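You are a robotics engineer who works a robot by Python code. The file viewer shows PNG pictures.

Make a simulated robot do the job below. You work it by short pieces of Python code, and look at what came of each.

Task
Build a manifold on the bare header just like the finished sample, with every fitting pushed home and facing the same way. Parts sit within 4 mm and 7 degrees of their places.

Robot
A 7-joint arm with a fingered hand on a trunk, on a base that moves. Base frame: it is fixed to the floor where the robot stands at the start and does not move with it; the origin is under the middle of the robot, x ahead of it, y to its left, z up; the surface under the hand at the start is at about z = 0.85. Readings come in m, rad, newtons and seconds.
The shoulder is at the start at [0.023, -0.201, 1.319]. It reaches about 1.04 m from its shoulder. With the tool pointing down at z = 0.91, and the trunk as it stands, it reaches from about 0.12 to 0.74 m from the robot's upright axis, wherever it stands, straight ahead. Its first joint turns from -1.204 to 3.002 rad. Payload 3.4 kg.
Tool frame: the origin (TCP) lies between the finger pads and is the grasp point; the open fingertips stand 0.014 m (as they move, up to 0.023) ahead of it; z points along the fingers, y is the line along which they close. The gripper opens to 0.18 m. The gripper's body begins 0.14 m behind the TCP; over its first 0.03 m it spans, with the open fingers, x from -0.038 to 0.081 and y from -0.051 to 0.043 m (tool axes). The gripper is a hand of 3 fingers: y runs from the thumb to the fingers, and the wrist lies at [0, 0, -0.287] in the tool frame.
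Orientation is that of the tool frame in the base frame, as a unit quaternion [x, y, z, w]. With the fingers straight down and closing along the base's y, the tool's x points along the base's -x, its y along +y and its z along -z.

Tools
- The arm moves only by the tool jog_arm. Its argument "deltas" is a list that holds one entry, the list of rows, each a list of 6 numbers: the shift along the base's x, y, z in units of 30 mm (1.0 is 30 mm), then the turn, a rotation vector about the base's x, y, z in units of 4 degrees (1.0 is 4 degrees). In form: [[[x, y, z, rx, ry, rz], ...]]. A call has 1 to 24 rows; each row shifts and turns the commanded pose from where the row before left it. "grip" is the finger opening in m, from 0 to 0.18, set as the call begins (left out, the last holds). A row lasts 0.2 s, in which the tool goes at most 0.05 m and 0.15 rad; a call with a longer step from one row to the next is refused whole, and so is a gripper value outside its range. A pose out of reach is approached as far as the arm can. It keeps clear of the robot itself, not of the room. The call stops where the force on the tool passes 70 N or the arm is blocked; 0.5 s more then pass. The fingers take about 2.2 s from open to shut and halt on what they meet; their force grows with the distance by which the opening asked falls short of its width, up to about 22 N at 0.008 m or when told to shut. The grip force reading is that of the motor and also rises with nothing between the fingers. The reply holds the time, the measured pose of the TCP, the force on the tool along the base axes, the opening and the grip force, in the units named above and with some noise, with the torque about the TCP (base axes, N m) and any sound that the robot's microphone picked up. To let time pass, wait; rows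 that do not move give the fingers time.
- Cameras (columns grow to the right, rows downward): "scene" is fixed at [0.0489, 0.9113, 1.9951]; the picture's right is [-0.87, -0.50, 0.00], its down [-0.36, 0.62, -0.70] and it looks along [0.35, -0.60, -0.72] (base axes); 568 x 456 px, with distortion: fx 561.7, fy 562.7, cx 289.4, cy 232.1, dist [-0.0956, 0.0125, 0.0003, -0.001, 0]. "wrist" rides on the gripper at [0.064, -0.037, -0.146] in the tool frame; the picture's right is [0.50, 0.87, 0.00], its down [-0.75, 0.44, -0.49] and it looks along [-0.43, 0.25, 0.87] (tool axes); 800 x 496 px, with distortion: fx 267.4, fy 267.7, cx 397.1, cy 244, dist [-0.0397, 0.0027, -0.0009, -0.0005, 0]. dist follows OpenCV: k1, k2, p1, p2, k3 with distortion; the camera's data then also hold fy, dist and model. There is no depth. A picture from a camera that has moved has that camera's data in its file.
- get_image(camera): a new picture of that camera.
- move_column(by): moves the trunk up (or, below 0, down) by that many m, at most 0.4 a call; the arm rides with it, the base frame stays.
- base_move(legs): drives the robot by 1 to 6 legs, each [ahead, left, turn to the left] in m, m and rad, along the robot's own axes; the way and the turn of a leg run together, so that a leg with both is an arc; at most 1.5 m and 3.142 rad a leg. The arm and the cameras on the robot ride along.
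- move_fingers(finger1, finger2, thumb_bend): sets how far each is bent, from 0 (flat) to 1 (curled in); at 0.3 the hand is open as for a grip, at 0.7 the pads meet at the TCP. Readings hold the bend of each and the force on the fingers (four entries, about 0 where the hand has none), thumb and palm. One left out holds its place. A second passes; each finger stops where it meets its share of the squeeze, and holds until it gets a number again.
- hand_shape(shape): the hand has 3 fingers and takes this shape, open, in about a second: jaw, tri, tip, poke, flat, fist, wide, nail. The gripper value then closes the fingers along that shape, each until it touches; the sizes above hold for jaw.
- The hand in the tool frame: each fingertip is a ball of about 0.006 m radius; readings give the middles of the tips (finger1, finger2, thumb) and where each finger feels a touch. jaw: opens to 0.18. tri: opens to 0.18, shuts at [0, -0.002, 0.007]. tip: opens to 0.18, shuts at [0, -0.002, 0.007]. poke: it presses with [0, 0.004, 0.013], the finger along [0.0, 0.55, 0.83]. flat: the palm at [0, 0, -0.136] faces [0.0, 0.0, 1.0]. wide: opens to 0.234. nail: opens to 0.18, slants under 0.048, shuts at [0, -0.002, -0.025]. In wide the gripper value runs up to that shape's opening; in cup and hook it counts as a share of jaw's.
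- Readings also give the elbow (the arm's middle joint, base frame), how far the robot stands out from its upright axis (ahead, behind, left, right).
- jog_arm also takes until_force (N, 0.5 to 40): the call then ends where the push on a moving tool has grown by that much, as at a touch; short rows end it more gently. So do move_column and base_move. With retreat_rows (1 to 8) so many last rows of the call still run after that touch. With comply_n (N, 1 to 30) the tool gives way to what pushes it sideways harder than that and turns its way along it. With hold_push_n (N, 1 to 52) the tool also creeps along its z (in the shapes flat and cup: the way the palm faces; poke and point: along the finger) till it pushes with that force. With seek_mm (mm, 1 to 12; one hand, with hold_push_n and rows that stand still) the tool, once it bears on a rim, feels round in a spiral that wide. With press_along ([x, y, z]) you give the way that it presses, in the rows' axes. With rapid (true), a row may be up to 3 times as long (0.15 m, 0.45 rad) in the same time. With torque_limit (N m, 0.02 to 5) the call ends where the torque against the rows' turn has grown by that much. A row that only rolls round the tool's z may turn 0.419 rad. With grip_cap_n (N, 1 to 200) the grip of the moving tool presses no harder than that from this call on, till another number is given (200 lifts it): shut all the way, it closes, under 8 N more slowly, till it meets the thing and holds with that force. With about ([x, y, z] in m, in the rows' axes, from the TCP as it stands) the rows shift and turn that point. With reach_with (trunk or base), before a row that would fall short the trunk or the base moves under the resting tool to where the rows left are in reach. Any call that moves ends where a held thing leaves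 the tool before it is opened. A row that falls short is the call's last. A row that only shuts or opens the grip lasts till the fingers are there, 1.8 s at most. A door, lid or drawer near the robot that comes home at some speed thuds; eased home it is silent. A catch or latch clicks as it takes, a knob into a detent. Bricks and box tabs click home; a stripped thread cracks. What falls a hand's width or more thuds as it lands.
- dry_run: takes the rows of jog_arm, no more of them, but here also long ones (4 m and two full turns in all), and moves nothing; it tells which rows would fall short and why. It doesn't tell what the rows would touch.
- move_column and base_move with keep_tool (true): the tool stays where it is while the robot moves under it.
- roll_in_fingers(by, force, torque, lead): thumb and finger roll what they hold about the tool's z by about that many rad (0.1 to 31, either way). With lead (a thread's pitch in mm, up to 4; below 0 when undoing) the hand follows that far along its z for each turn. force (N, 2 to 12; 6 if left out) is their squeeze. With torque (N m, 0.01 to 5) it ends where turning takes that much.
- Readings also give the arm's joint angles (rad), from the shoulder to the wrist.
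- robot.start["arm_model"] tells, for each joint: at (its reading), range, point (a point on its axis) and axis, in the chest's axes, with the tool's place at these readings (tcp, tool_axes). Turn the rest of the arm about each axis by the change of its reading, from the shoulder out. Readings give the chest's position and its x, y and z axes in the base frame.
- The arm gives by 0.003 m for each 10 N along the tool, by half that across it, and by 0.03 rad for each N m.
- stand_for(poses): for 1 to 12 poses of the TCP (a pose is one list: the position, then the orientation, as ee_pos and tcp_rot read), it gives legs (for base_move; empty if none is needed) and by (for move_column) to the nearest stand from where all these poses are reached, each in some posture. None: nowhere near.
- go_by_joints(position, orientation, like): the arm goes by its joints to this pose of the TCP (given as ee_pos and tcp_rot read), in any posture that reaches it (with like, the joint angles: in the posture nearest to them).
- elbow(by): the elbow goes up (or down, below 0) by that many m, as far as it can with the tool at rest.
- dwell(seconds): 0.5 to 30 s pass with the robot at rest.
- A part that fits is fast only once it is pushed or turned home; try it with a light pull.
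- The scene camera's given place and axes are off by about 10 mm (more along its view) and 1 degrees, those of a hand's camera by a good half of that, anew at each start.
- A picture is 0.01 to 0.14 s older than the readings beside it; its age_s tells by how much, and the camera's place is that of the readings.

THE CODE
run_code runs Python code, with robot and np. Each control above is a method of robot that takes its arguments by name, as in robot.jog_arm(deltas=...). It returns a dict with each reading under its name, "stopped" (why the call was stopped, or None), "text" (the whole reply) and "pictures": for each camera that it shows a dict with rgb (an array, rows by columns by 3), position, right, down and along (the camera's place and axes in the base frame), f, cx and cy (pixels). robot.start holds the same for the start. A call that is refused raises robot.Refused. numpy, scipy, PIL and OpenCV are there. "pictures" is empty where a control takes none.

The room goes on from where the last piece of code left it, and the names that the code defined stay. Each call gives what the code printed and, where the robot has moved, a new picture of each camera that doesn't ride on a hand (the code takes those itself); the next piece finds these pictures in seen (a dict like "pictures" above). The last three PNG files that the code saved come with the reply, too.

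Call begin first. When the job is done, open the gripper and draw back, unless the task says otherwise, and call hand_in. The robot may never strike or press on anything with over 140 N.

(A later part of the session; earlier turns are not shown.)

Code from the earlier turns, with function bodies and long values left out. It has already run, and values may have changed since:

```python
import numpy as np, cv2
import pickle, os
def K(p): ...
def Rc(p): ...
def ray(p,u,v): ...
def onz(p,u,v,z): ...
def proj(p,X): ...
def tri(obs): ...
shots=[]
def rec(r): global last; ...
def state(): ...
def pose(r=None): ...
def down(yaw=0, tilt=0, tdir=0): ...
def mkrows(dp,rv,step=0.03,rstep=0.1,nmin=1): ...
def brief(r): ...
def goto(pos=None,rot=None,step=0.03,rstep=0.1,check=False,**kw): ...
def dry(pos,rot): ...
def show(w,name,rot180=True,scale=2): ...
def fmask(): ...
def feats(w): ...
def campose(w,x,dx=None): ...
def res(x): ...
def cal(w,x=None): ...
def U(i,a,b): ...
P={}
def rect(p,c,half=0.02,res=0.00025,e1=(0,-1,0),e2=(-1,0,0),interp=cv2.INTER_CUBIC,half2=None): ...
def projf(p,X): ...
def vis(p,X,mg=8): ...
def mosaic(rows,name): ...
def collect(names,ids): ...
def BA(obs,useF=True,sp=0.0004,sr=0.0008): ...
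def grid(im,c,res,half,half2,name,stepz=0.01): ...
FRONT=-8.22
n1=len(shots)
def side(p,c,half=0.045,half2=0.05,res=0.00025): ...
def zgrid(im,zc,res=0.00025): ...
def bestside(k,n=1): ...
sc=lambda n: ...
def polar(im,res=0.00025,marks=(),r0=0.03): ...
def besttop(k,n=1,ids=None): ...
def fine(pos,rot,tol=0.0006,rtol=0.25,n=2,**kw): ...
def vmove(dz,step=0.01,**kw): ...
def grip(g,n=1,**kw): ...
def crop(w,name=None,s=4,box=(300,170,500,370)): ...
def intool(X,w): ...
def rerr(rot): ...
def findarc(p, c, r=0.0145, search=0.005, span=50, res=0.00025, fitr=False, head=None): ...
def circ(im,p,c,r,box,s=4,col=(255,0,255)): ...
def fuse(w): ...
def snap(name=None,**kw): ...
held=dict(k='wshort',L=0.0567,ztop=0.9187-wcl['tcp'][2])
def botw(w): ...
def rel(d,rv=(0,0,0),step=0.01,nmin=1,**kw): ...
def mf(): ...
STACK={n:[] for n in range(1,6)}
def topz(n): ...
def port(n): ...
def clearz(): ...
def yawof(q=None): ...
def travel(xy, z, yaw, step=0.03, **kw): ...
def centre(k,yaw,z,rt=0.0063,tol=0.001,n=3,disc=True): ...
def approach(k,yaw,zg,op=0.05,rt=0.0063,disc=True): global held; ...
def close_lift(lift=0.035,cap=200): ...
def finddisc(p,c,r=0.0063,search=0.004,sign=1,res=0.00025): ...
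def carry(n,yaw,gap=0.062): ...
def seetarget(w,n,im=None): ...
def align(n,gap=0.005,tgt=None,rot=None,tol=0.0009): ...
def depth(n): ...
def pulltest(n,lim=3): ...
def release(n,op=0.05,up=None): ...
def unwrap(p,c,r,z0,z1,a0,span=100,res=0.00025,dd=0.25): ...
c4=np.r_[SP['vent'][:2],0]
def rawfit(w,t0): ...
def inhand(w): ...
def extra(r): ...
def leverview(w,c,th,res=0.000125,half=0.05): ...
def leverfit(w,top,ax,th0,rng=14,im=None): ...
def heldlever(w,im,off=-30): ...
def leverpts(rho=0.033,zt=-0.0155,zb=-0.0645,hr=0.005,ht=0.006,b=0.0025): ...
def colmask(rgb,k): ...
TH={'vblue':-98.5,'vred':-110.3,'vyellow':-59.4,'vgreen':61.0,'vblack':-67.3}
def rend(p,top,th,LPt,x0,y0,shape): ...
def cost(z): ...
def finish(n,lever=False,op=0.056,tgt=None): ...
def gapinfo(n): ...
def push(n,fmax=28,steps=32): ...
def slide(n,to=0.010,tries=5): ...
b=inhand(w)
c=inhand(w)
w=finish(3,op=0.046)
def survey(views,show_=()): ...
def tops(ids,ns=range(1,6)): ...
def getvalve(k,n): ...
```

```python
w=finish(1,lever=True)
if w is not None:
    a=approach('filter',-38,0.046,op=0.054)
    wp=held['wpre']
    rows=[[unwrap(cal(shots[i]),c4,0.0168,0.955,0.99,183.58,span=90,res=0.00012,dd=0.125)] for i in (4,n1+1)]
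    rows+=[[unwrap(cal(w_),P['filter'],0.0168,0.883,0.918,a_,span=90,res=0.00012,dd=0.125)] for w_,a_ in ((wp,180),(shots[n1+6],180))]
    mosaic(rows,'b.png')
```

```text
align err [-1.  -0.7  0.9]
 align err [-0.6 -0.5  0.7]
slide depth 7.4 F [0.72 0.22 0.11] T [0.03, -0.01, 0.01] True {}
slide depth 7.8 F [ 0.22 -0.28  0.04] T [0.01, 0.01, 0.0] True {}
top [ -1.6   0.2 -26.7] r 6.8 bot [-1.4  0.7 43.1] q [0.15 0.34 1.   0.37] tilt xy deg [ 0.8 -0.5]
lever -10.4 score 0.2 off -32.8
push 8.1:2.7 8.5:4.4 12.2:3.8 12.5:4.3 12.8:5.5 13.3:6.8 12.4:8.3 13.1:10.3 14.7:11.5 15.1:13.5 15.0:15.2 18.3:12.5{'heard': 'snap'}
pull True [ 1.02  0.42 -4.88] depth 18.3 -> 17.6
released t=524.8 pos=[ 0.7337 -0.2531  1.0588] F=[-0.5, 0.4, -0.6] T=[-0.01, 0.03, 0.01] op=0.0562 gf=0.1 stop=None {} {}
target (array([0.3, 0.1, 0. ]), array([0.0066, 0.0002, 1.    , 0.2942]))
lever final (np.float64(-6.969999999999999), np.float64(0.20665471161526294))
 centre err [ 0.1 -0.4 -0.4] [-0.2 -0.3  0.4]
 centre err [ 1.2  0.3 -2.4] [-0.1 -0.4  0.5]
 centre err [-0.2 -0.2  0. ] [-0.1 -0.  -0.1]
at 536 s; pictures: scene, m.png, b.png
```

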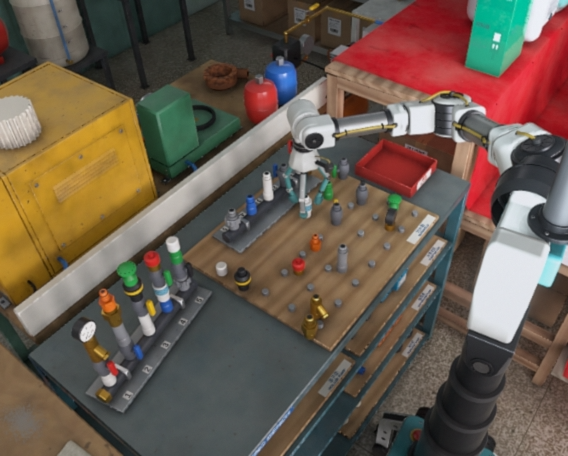

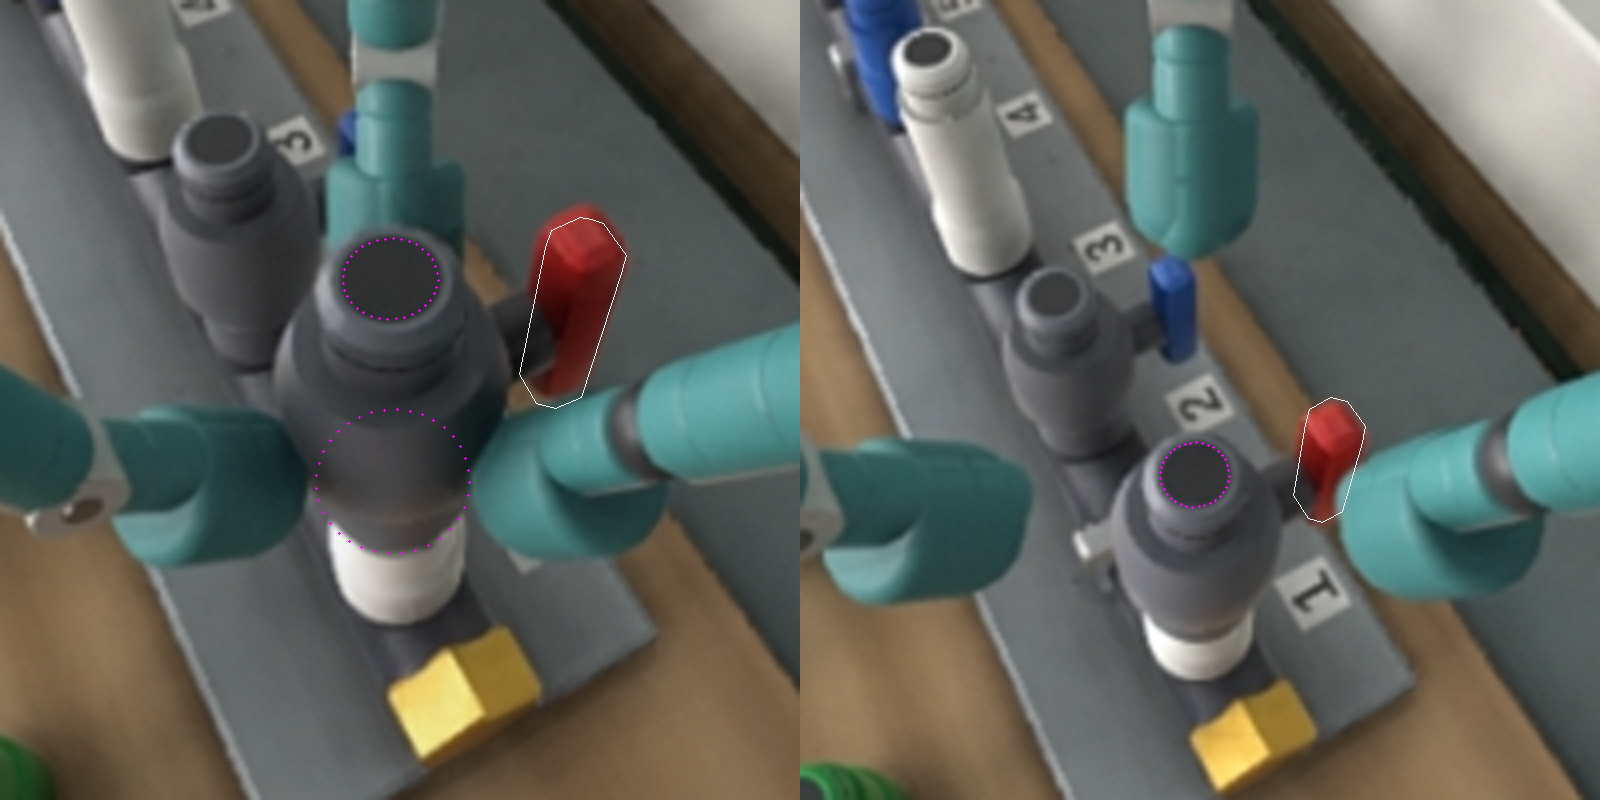

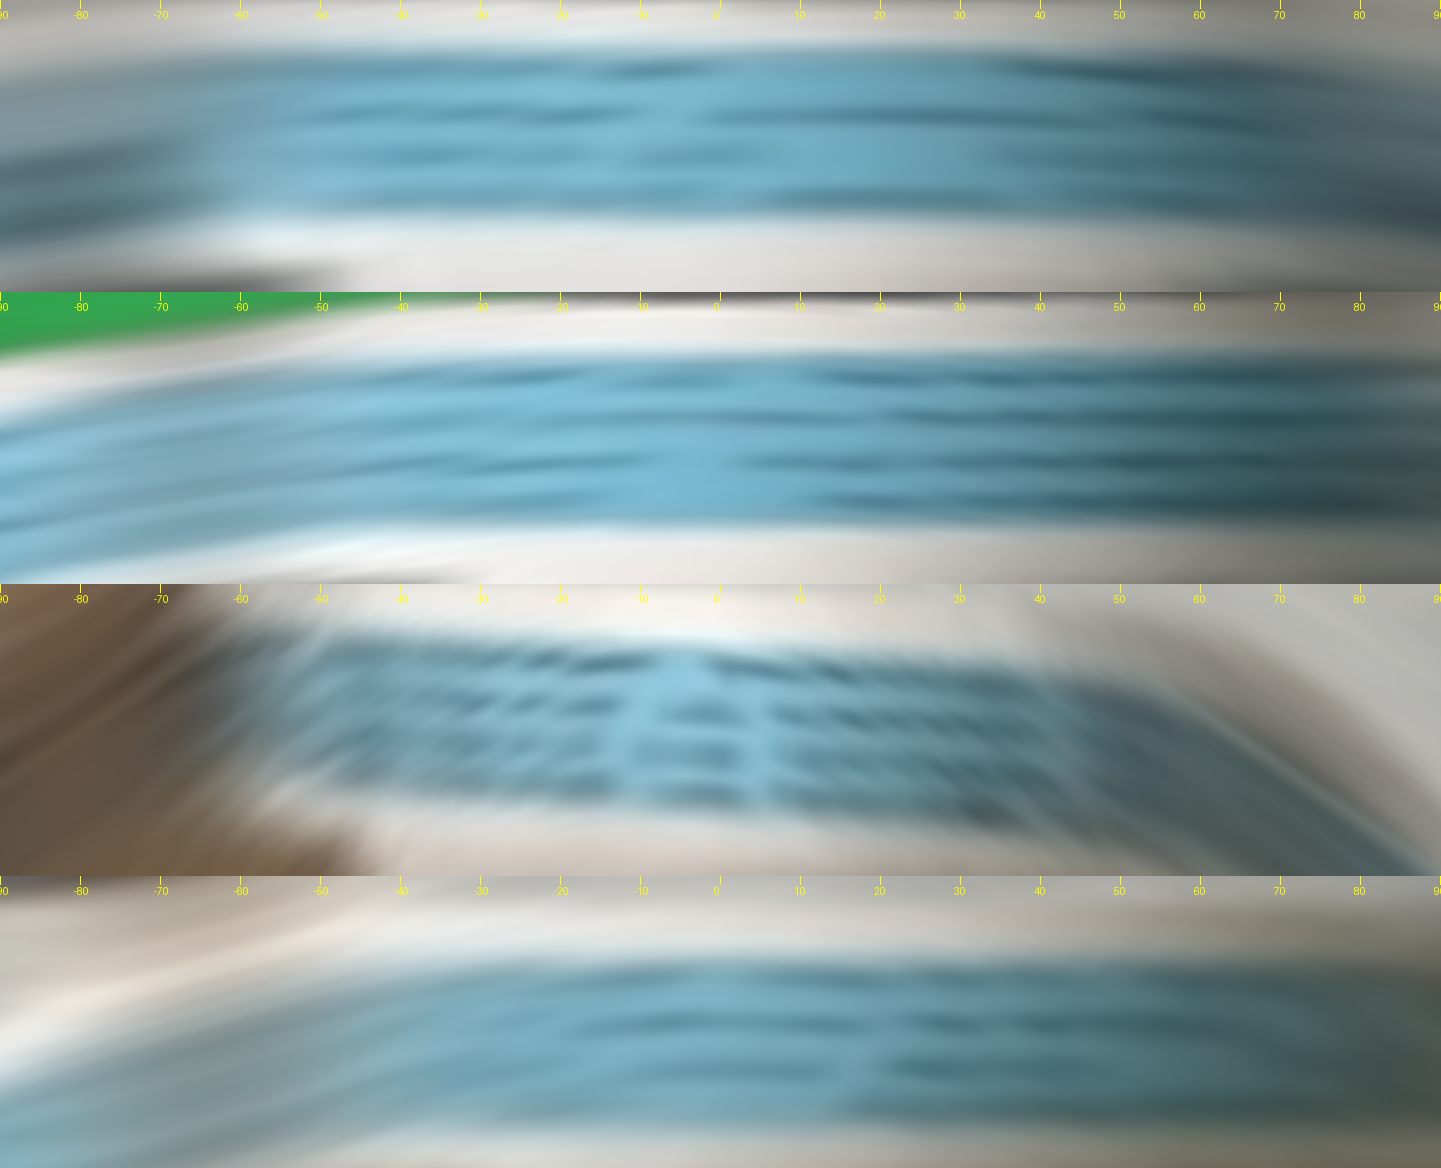

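```python
w=close_lift(); held['span']=35
b=inhand(w)
w=carry(4,-38); c=inhand(w); seetarget(w,4,c)
mosaic([[held['impre'],c]],'m.png')
```

```text
closed t=537.9 pos=[ 0.6486 -0.133   0.9071] F=[-0.5, -0.6, -0.3] T=[0.01, 0.02, 0.03] op=0.0313 gf=15.1 stop=None [14.5, 14.5, 0.0, 0.0, 15.1, 0.0] {}
lift t=540.1 pos=[ 0.6478 -0.1318  0.9284] F=[0.5, 0.1, -0.3] T=[0.03, 0.0, 0.02] op=0.0312 gf=15.3 stop=None {}
t=541.7 pos=[ 0.6487 -0.1308  0.9432] F=[-0.4, -0.2, -1.5] T=[0.01, -0.04, -0.03] op=0.0309 gf=15.1 stop=None [13.1, 14.7, 0.0, 0.0, 14.5, 0.0] [-0.26, 0.03, -0.05] {}
bias [ 0.5006 -0.4894  0.0001]
top [ -1.1   0.2 -23.8] r 6.5 bot [-1.2  0.2 46. ] q [0.04 0.06 1.   0.41] tilt xy deg [-0.1 -0.1]
top [ -1.4  -0.5 -23.8] r 6.53 bot [-1.3 -0.4 45.9] q [0.06 0.08 1.   0.55] tilt xy deg [-0.2 -0.1]
target (array([-1.3, -0.2,  0. ]), array([0.0061, 0.0003, 0.8125, 0.2779]))
at 549 s; pictures: scene, m.png
```

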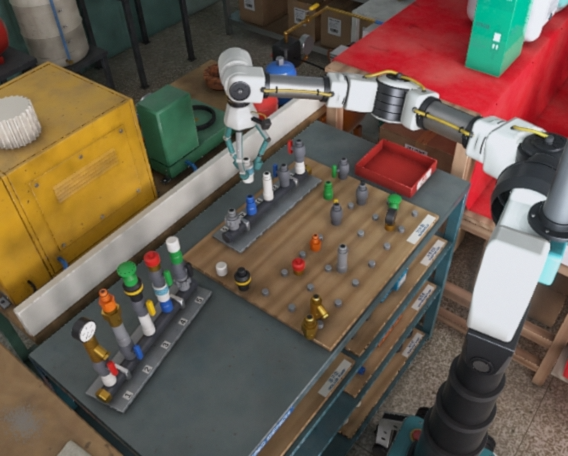

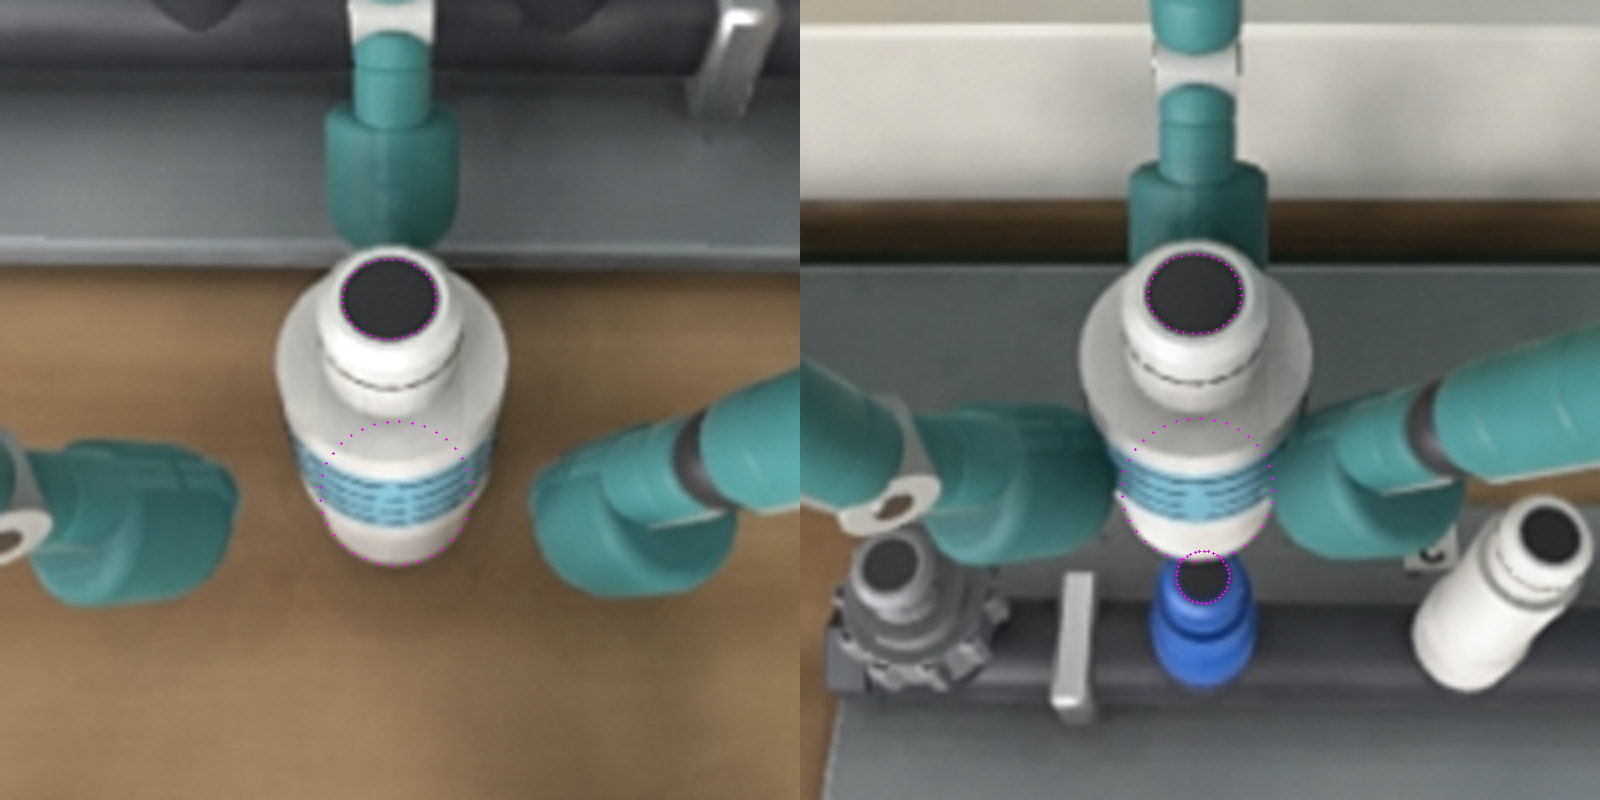

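```python
w=finish(4,op=0.054)
if w is not None:
    os.replace('m.png','a.png')
    f=getvalve('vblack',5)
```

```text
align err [-1.9 -0.8 -1.2]
 align err [-0.8  0.1 -0.3]
slide depth 8.8 F [ 0.04 -0.08 -0.67] T [0.02, 0.03, 0.01] False {}
push 9.8:-0.3 11.5:-0.3 13.4:-0.4 14.5:-0.2 15.2:1.5 15.5:2.4 14.8:6.3{'heard': 'snap'} 14.9:7.7
pull True [ 1.19 -0.26 -3.37] depth 14.9 -> 15.8
released t=576.9 pos=[ 0.7652 -0.0274  1.0585] F=[0.3, 0.2, -0.2] T=[-0.01, -0.02, 0.04] op=0.0542 gf=0.0 stop=None {} {}
target (array([-0.6,  0.3,  0. ]), array([0.0063, 0.0001, 1.    , 0.4267]))
 centre err [1.4 1.2 0.3] [-0.1  0.   0.1]
 centre err [ 0.6  0.3 -0.8] [-0.1  0.   0.1]
 centre err [ 0.7 -0.3  2.2] [-0.1  0.1  0.1]
 centre err [-0.3 -0.3  1.2] [-0.1  0.   0.1]
pre lever (np.float64(-69.05), np.float64(0.26440726231827516))
closed t=591.7 pos=[ 0.5286 -0.2567  0.9039] F=[-0.3, -0.3, -0.2] T=[-0.02, 0.0, -0.01] op=0.0339 gf=15.7 stop=None [14.1, 14.2, 0.0, 0.1, 15.5, 0.0] {}
lift t=593.7 pos=[ 0.5284 -0.2589  0.9267] F=[0.2, 0.3, -0.1] T=[-0.01, 0.0, -0.02] op=0.0341 gf=15.4 stop=None {}
t=595.1 pos=[ 0.5292 -0.2569  0.9418] F=[-0.1, 0.9, -0.4] T=[0.0, 0.01, -0.02] op=0.0341 gf=15.2 stop=None [14.3, 15.1, 0.1, 0.1, 15.8, 0.0] [-0.22, -0.12, -0.67] {}
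bias [ 0.2656 -0.0939  0.0001]
top [ -3.7   0.4 -27.9] r 6.56 bot [-2.3 -1.  41.8] q [0.08 0.07 1.   0.23] tilt xy deg [1.6 0.2]
lever -69.2 score 0.33 off -31.8
top [ -3.   -1.5 -27.9] r 6.65 bot [-0.4  0.6 41.8] q [0.06 0.4  0.93 0.29] tilt xy deg [ 2.2 -0.6]
lever -10.8 score 0.21 off -33.8
target (array([-0. ,  0.4,  0. ]), array([0.0064, 0.0001, 1.    , 0.3217]))
at 604 s; pictures: scene, a.png, m.png
```

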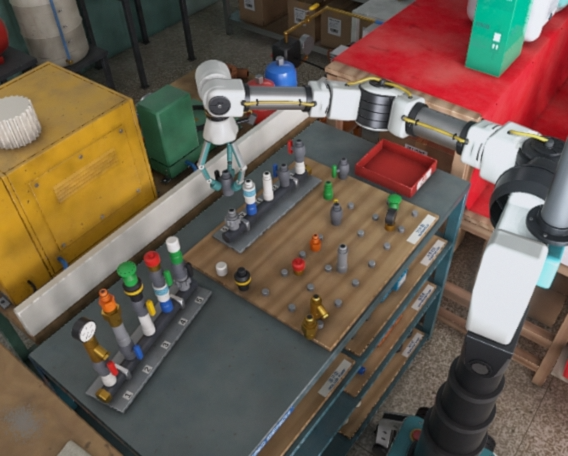

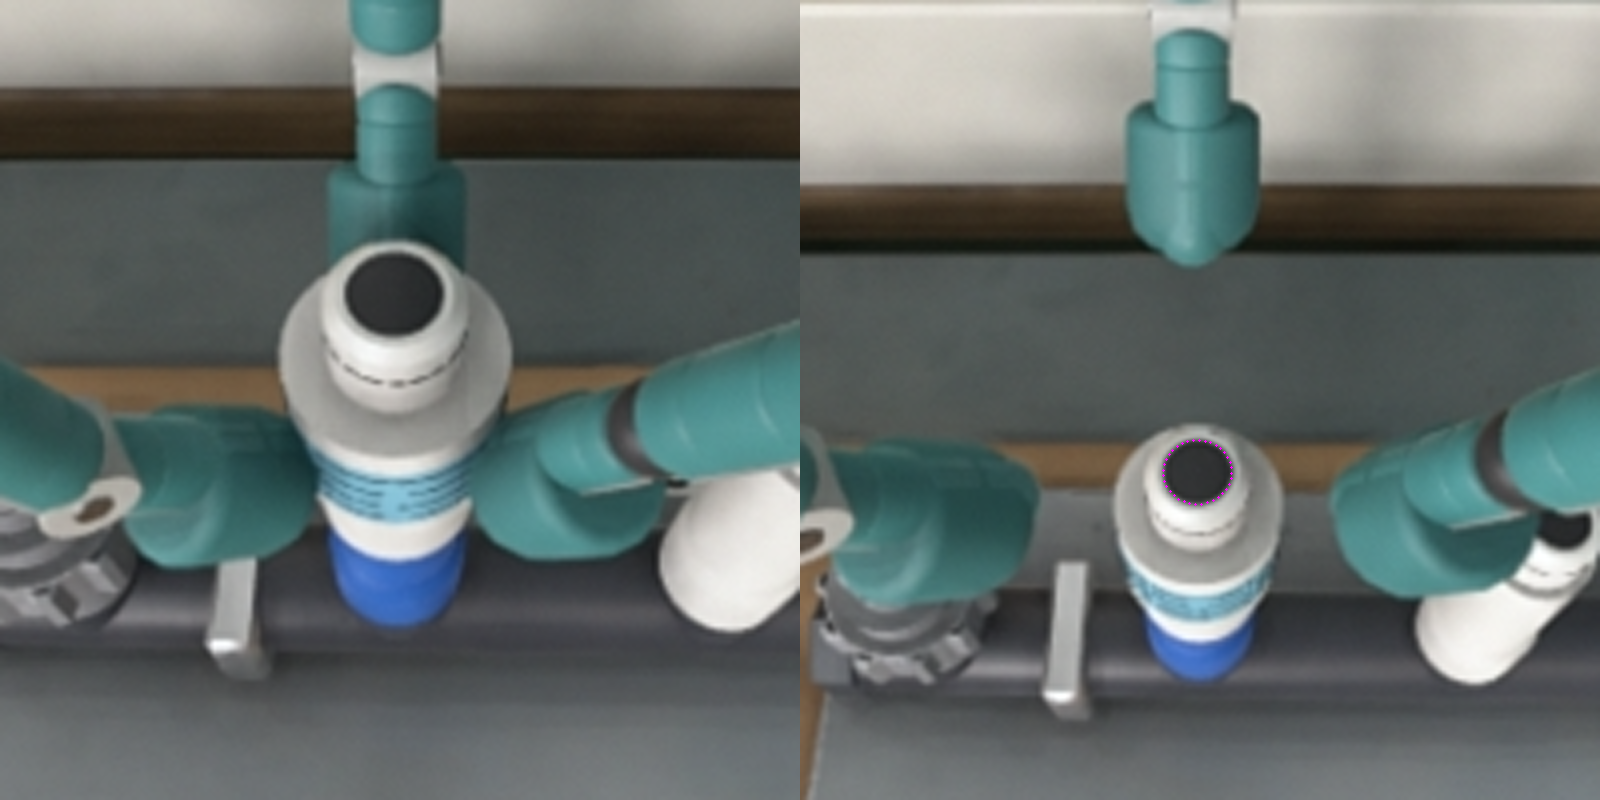

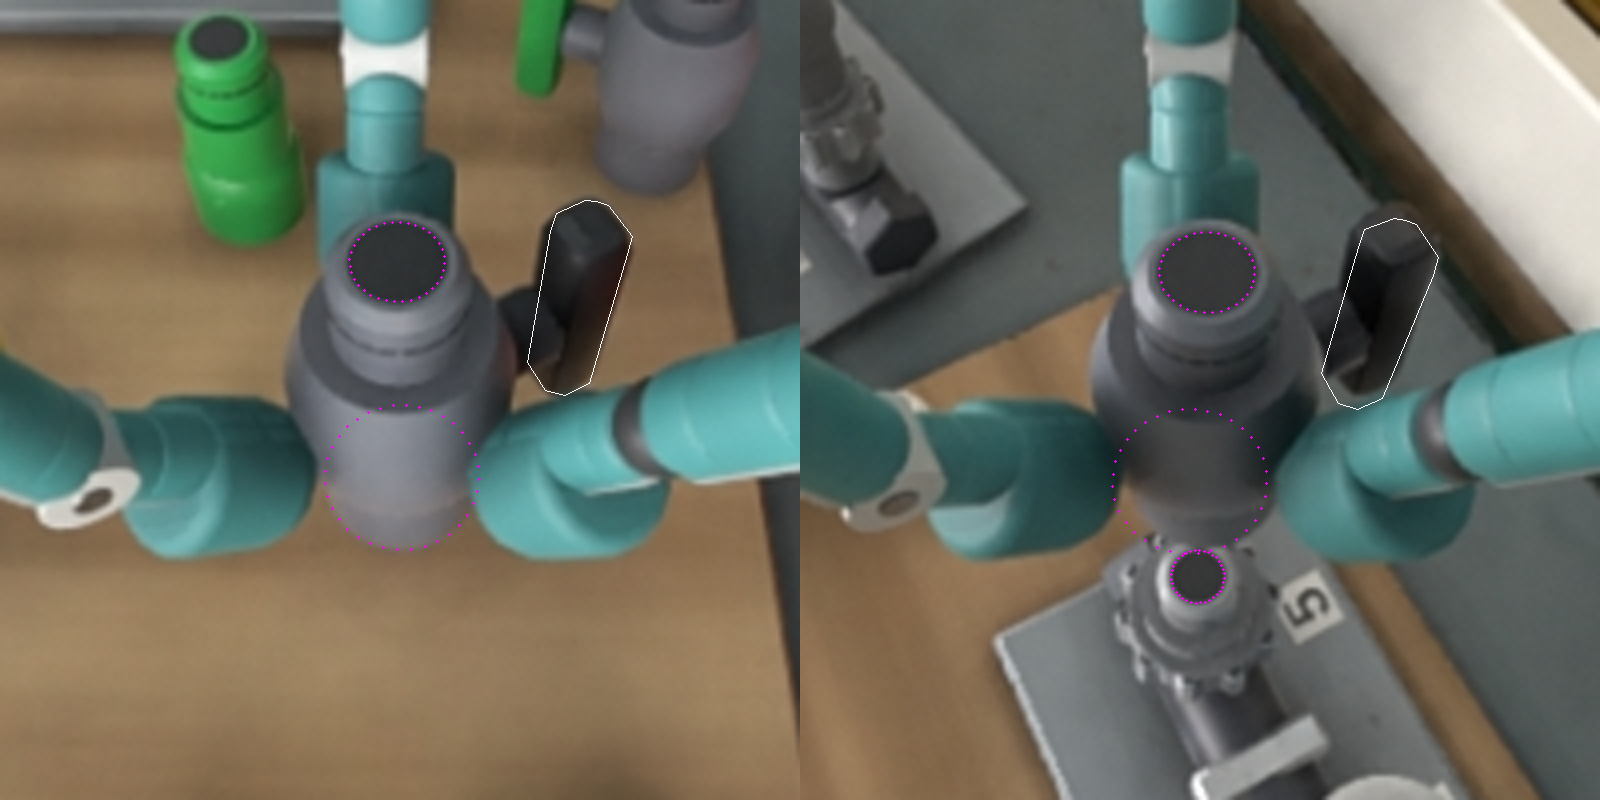

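```python
held['b']=np.array([-0.0023,-0.001,0.0418])
w=finish(5,op=0.056)
if w is not None:
    f=finddisc(cal(w),port(5)); c=crop(w); print(leverfit(w,f[0],np.array([0,0,1.]),FRONT,im=c))
    w2=shots[-2]; f2=finddisc(cal(w2),port(5))
    mosaic([[c,leverview(w2,f2[0]-[0,0,0.0125],FRONT)]],'m.png')
```

```text
align err [0.3 0.5 0.7]
slide depth 5.4 F [-0.23  1.54  0.43] T [0.06, -0.03, 0.0] True {}
slide depth 5.7 F [ 0.51 -0.39 -0.12] T [-0.01, 0.0, -0.03] True {}
slide depth 7.7 F [-0.1  -0.53  1.17] T [0.04, 0.0, 0.02] True {}
push 7.9:2.5 7.3:4.2 9.6:3.3 8.9:3.8 9.9:6.6 10.2:7.7 10.7:10.0 11.1:11.3 11.4:12.7 12.7:14.3 12.9:15.7 16.4:12.1{'heard': 'snap'}
pull True [ 0.14  0.29 -3.99] depth 16.4 -> 14.6
released t=642.6 pos=[0.7735 0.0445 1.0625] F=[0.3, -0.4, 0.8] T=[-0.01, -0.03, -0.01] op=0.0552 gf=0.1 stop=None {} {}
target (array([-1.6, -0.3,  0. ]), array([0.0067, 0.0002, 1.    , 0.2825]))
(np.float64(-7.719999999999999), np.float64(0.27385060165975067))
at 643 s; pictures: scene, m.png
```

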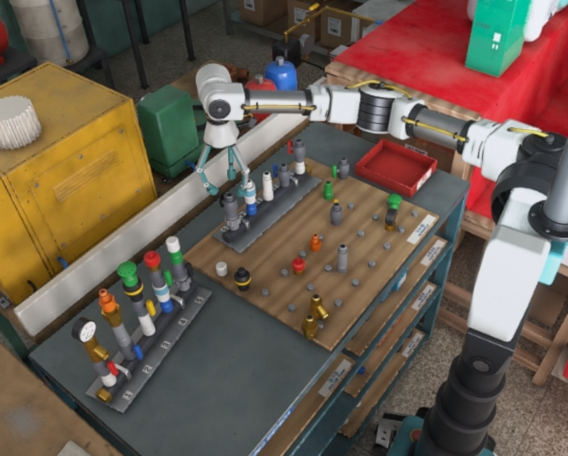

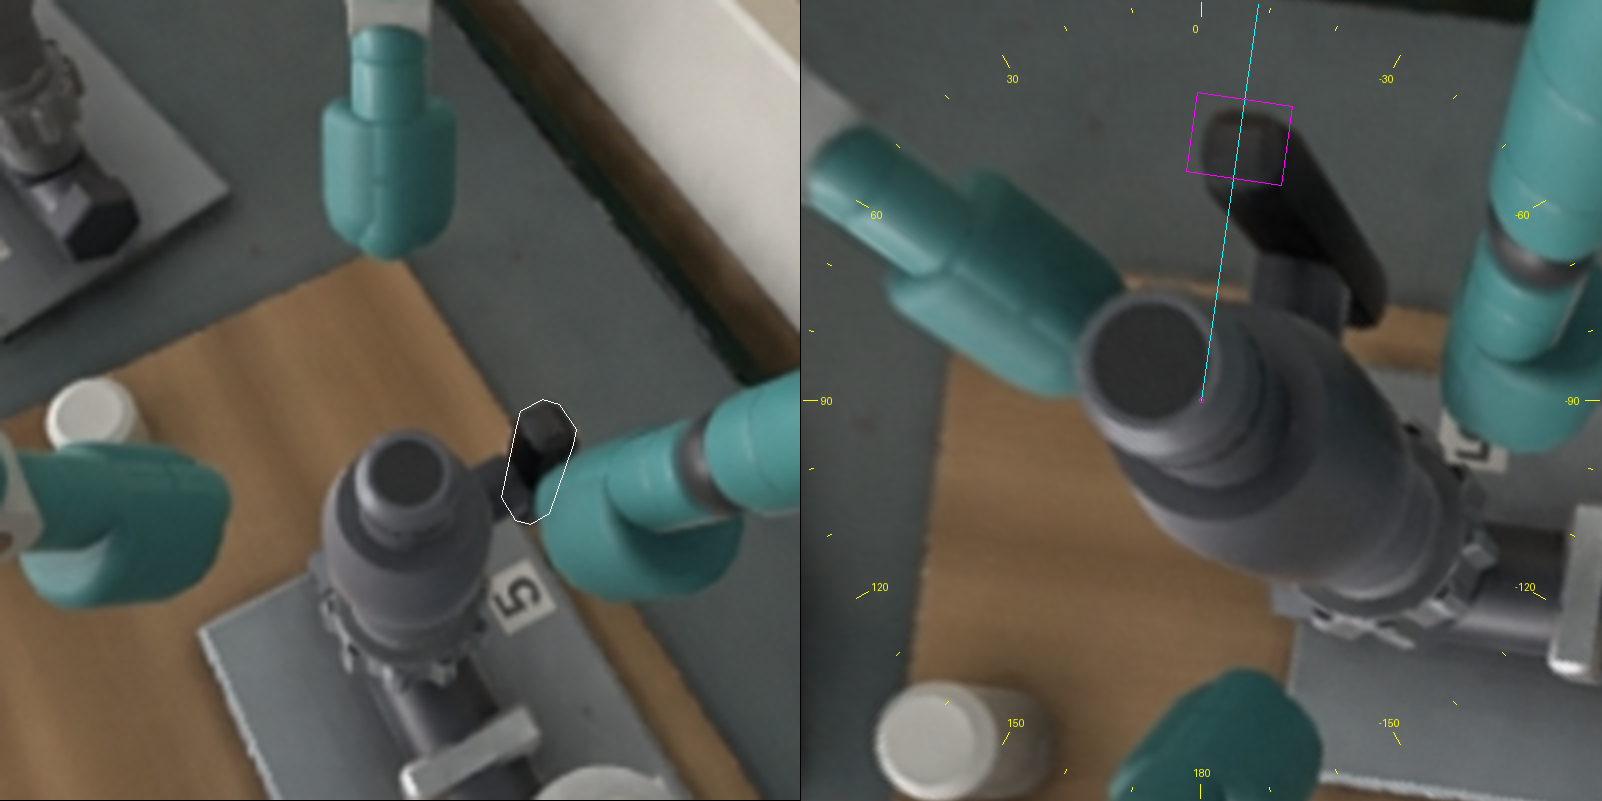

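```python
def getplain(k,n,yaw,zg,op,yaw2=-38,span=35,**kw):
    a=approach(k,yaw,zg,op=op); held['span']=span; held.update(kw)
    w=close_lift()
    b=inhand(w); b1=held['b'].copy(); t1=held['t'].copy()
    w=carry(n,yaw2); c=inhand(w); f=seetarget(w,n,c)
    if np.linalg.norm(held['b']-b1)>0.0015: print('bottom fits differ; first',b1*1000)
    mosaic([[b,c]],'m.png'); return f
print(dry([0.462,0.007,1.07],down(-38)),dry([0.462,0.007,0.91],down(-38)))
f=getplain('glong',2,-38,0.052,0.046)
```

```text
every row is in reach
fingertips at the last pose, as now bent (base frame): [[0.449, 0.039, 1.062], [0.495, 0.003, 1.062], [0.441, -0.02, 1.061]] every row is in reach
fingertips at the last pose, as now bent (base frame): [[0.449, 0.039, 0.902], [0.495, 0.003, 0.902], [0.441, -0.02, 0.901]]
 centre err [-0.5 -1.1  0.2] [-0.1  0.2  0.1]
 centre err [-0.3 -0.7 -0.4] [-0.1  0.1  0.1]
closed t=654.6 pos=[0.4625 0.0078 0.9141] F=[-0.1, -0.8, -0.7] T=[0.02, -0.01, 0.03] op=0.0233 gf=15.4 stop=None [13.9, 14.7, 0.1, 0.0, 15.3, 0.1] {}
lift t=656.5 pos=[0.4629 0.009  0.9346] F=[-0.8, -0.3, -1.4] T=[0.0, -0.04, -0.04] op=0.0233 gf=15.5 stop=None {}
t=658.4 pos=[0.4623 0.0074 0.9504] F=[-0.6, 0.5, 0.6] T=[0.03, 0.03, 0.0] op=0.0235 gf=15.5 stop=None [13.8, 15.6, 0.0, 0.0, 15.8, 0.0] [-0.01, -0.47, -0.36] {}
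bias [-0.0004  0.1005  0.0003]
top [  0.2   0.8 -36.3] r 6.59 bot [ 0.8 -2.5 52.4] q [0.07 0.07 1.   0.27] tilt xy deg [1.5 1.3]
top [ -0.7  -2.8 -36.3] r 6.58 bot [ 1.3 -2.3 52.4] q [0.06 0.12 1.   0.47] tilt xy deg [ 0.6 -0.4]
target (array([-0.4,  0.3,  0. ]), array([0.0064, 0.0003, 0.7708, 0.2361]))
at 667 s; pictures: scene, m.png
```

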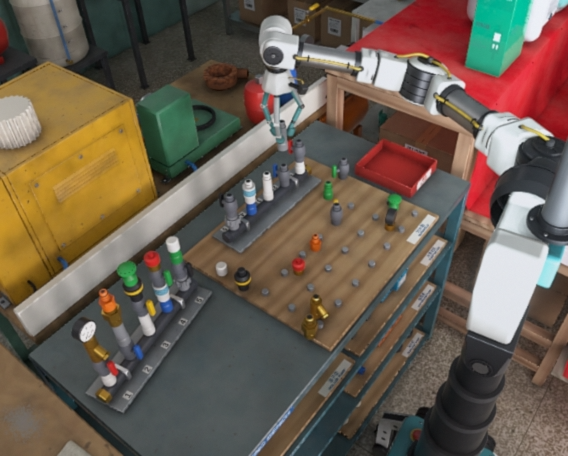

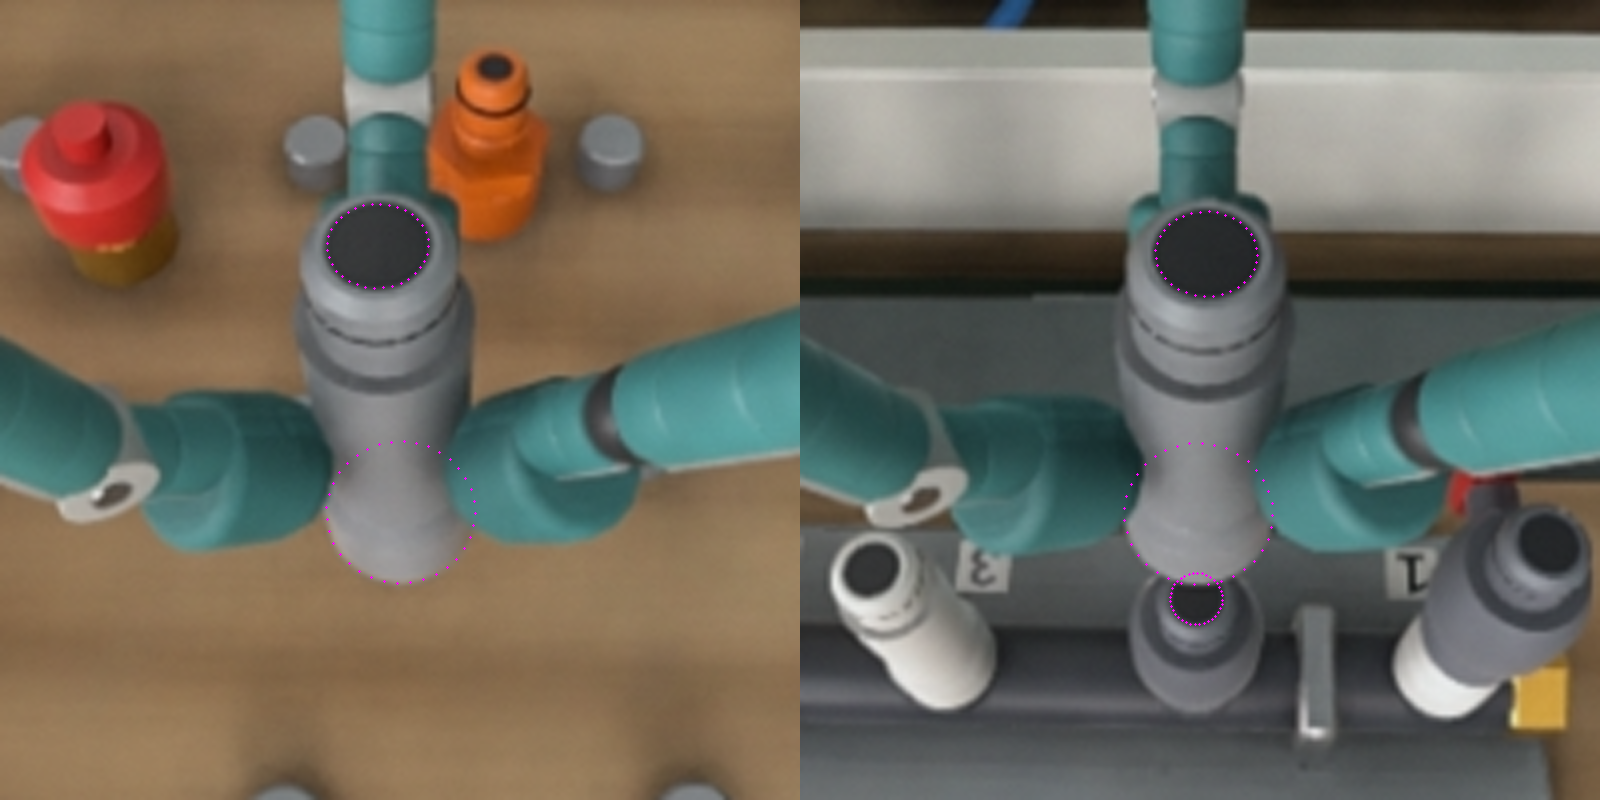

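```python
w=finish(2,op=0.046)
if w is not None:
    os.replace('m.png','a.png')
    f=getvalve('vyellow',3)
```

```text
align err [-0.4  0.1 -0.9]
slide depth 11.3 F [0.04 0.27 0.18] T [0.02, 0.0, 0.02] False {}
push 14.0:0.0 14.7:-0.2 15.2:2.5 16.2:3.0 16.3:6.6{'heard': 'snap'} 16.4:7.9
pull True [-1.02  0.76 -5.55] depth 16.4 -> 14.9
released t=692.7 pos=[ 0.7481 -0.1775  1.0912] F=[-0.6, -0.8, -1.0] T=[0.02, -0.01, -0.03] op=0.0462 gf=0.1 stop=None {} {}
target (array([ 1.6, -0.1,  0. ]), array([0.0064, 0.0001, 1.    , 0.3501]))
 centre err [-0.8 -1.1 -1. ] [ 0.   0.1 -0.1]
 centre err [-0.  -0.5  0.3] [ 0.1  0.1 -0.1]
pre lever (np.float64(-60.05), np.float64(0.18383424831211956))
closed t=703.7 pos=[ 0.555  -0.1445  0.9044] F=[-1.1, -0.4, 0.0] T=[0.03, 0.0, -0.03] op=0.0325 gf=22.6 stop=None [19.8, 20.2, 0.0, 0.0, 21.3, 0.1] {}
lift t=705.6 pos=[ 0.5571 -0.144   0.9244] F=[-1.2, 0.5, -0.2] T=[0.0, -0.01, -0.02] op=0.0325 gf=22.3 stop=None {}
t=707.1 pos=[ 0.5557 -0.1442  0.9411] F=[-0.3, -0.3, -0.3] T=[-0.02, 0.02, -0.01] op=0.0326 gf=21.7 stop=None [19.2, 20.8, 0.0, 0.0, 21.7, 0.0] [0.47, 0.01, -0.52] {}
bias [-0.0299 -0.4294  0.0005]
top [ -1.3   2.8 -27. ] r 6.59 bot [ 1.1 -0.  42.7] q [0.08 0.56 0.85 0.25] tilt xy deg [2.8 1.1]
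lever -60.4 score 0.19 off -30.8
top [ -1.3   1.  -27. ] r 6.67 bot [-0.3  1.5 42.7] q [0.24 0.39 0.95 0.35] tilt xy deg [1.1 0.1]
lever -8.5 score 0.26 off -30.2
target (array([-0. ,  0.2,  0. ]), array([0.0062, 0.0001, 1.    , 0.3668]))
at 715 s; pictures: scene, a.png, m.png
```

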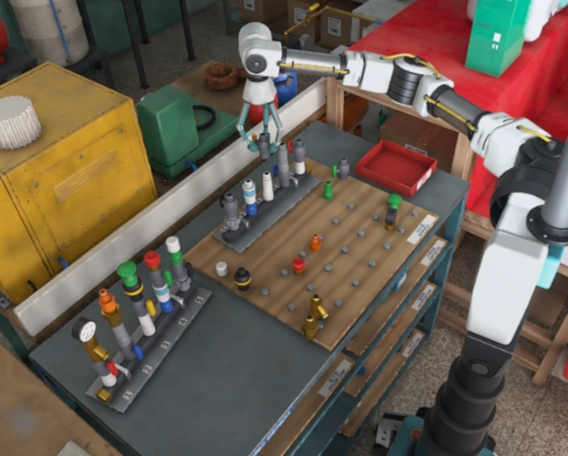

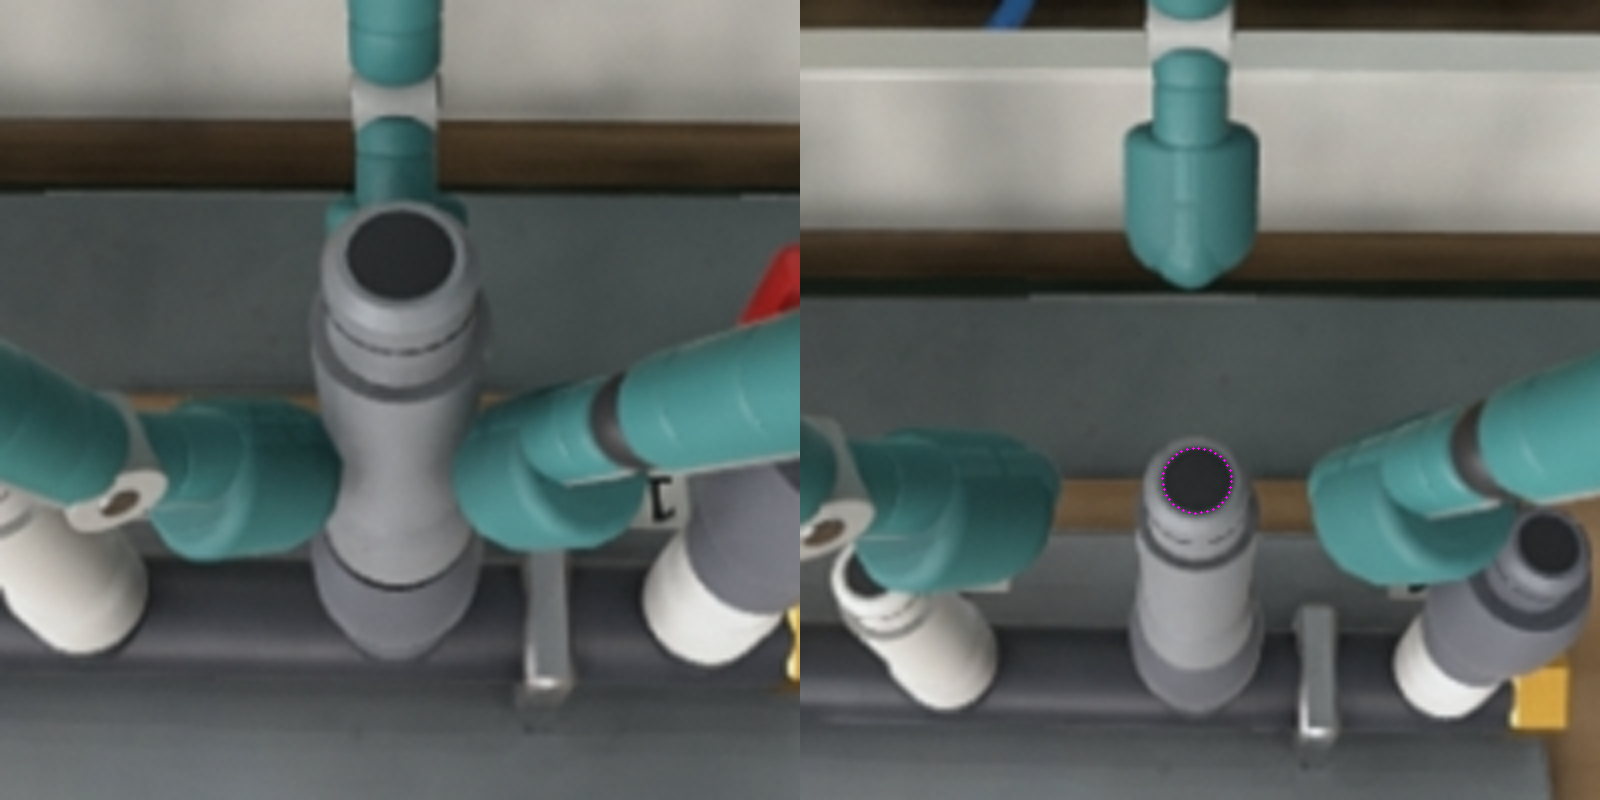

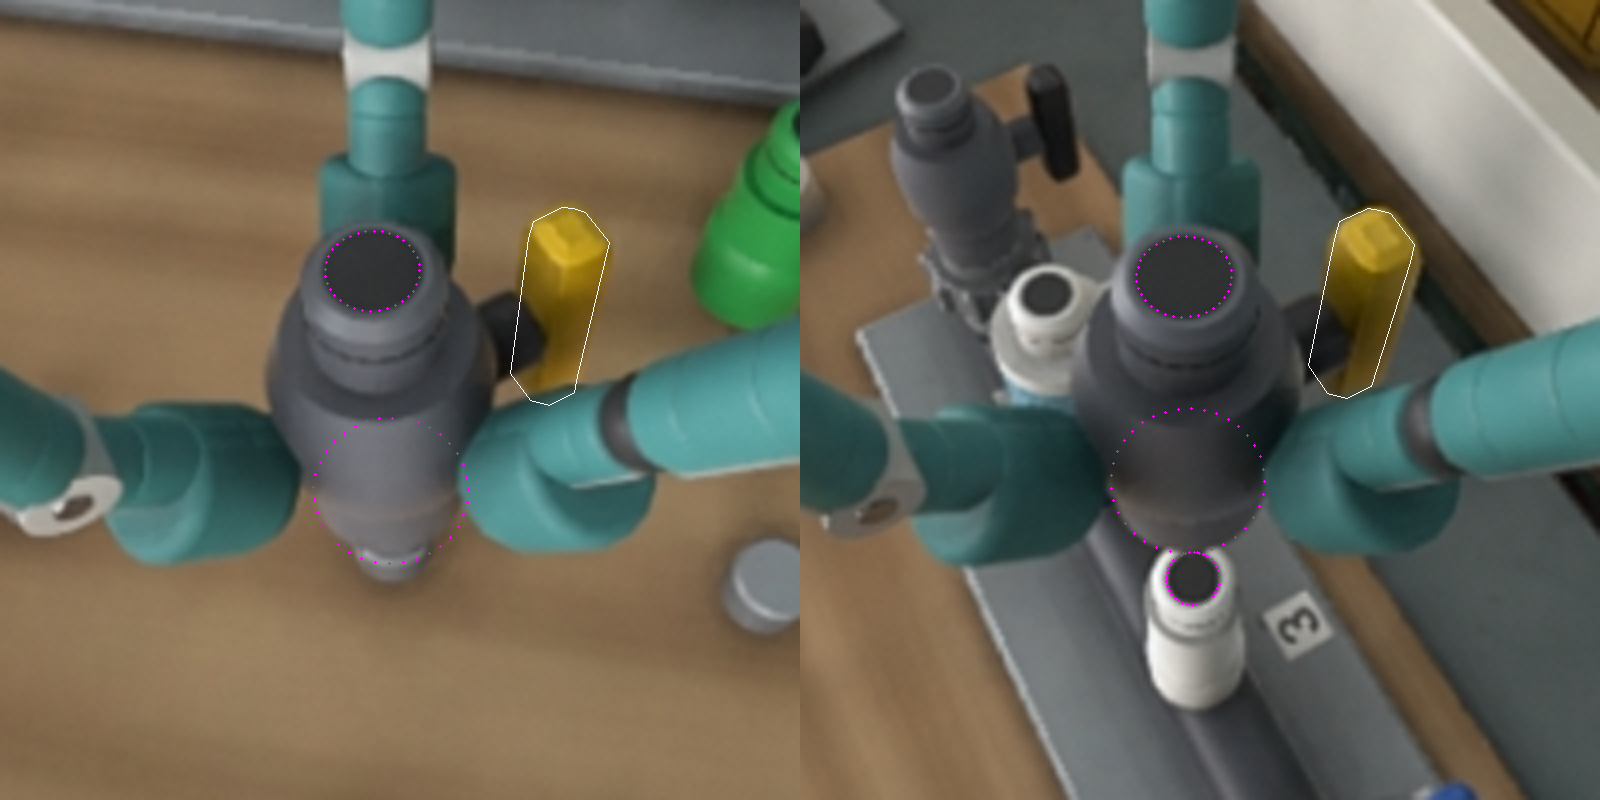

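```python
held['b']=np.array([-0.0008,0.001,0.0427])
w=finish(3,op=0.056)
if w is not None:
    f=finddisc(cal(w),port(3)); c=crop(w); print('lever',leverfit(w,f[0],np.array([0,0,1.]),FRONT,im=c))
    ids=survey([((0.74,0.0),-38),((0.73,-0.1),-38),((0.71,-0.22),-38),((0.66,-0.22),-8),((0.73,-0.2),52),((0.76,-0.05),52),((0.68,0.03),-60)],[None,None,None,'a.png'])
    T2=tops(ids)
```

```text
align err [0.2 1.2 0.2]
 align err [ 0.1 -0.5  0.2]
slide depth 6.1 F [ 0.19 -0.69 -0.25] T [-0.02, -0.02, 0.0] True {}
slide depth 6.2 F [ 0.96 -0.15 -0.55] T [0.0, -0.02, 0.0] True {}
slide depth 6.5 F [-0.62 -0.23  0.26] T [-0.03, 0.0, 0.01] True {}
slide depth 6.6 F [ 0.06 -0.3   1.92] T [-0.01, 0.02, 0.0] True {}
push 6.9:2.4 7.1:4.7 9.5:3.9 9.7:5.3 10.3:7.1 11.4:9.8 11.9:10.9 12.9:11.8 13.9:14.4 15.4:10.7{'heard': 'snap'}
pull True [-0.87 -0.68 -3.03] depth 15.4 -> 16.5
released t=756.6 pos=[ 0.7561 -0.1044  1.0903] F=[0.0, -1.0, -0.5] T=[0.02, -0.01, 0.03] op=0.0567 gf=0.0 stop=None {} {}
target (array([ 0.4, -0.2,  0. ]), array([0.0066, 0.0002, 1.    , 0.2876]))
lever (np.float64(-7.469999999999999), np.float64(0.215658090150619))
1 vred 4 off mm [ 1.3  0.1 -1. ] res 0.5
2 glong 3 off mm [ 1.8  0.1 -0.8] res 0.4
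3 vyellow 4 off mm [ 1.4  0.2 -0.2] res 0.6
4 filter 2 off mm [ 0.6 -0.1 -1.1] res 0.1
5 vblack 3 off mm [ 0.1  0.4 -0.9] res 0.6
at 778 s; pictures: scene, m.png, a.png
```

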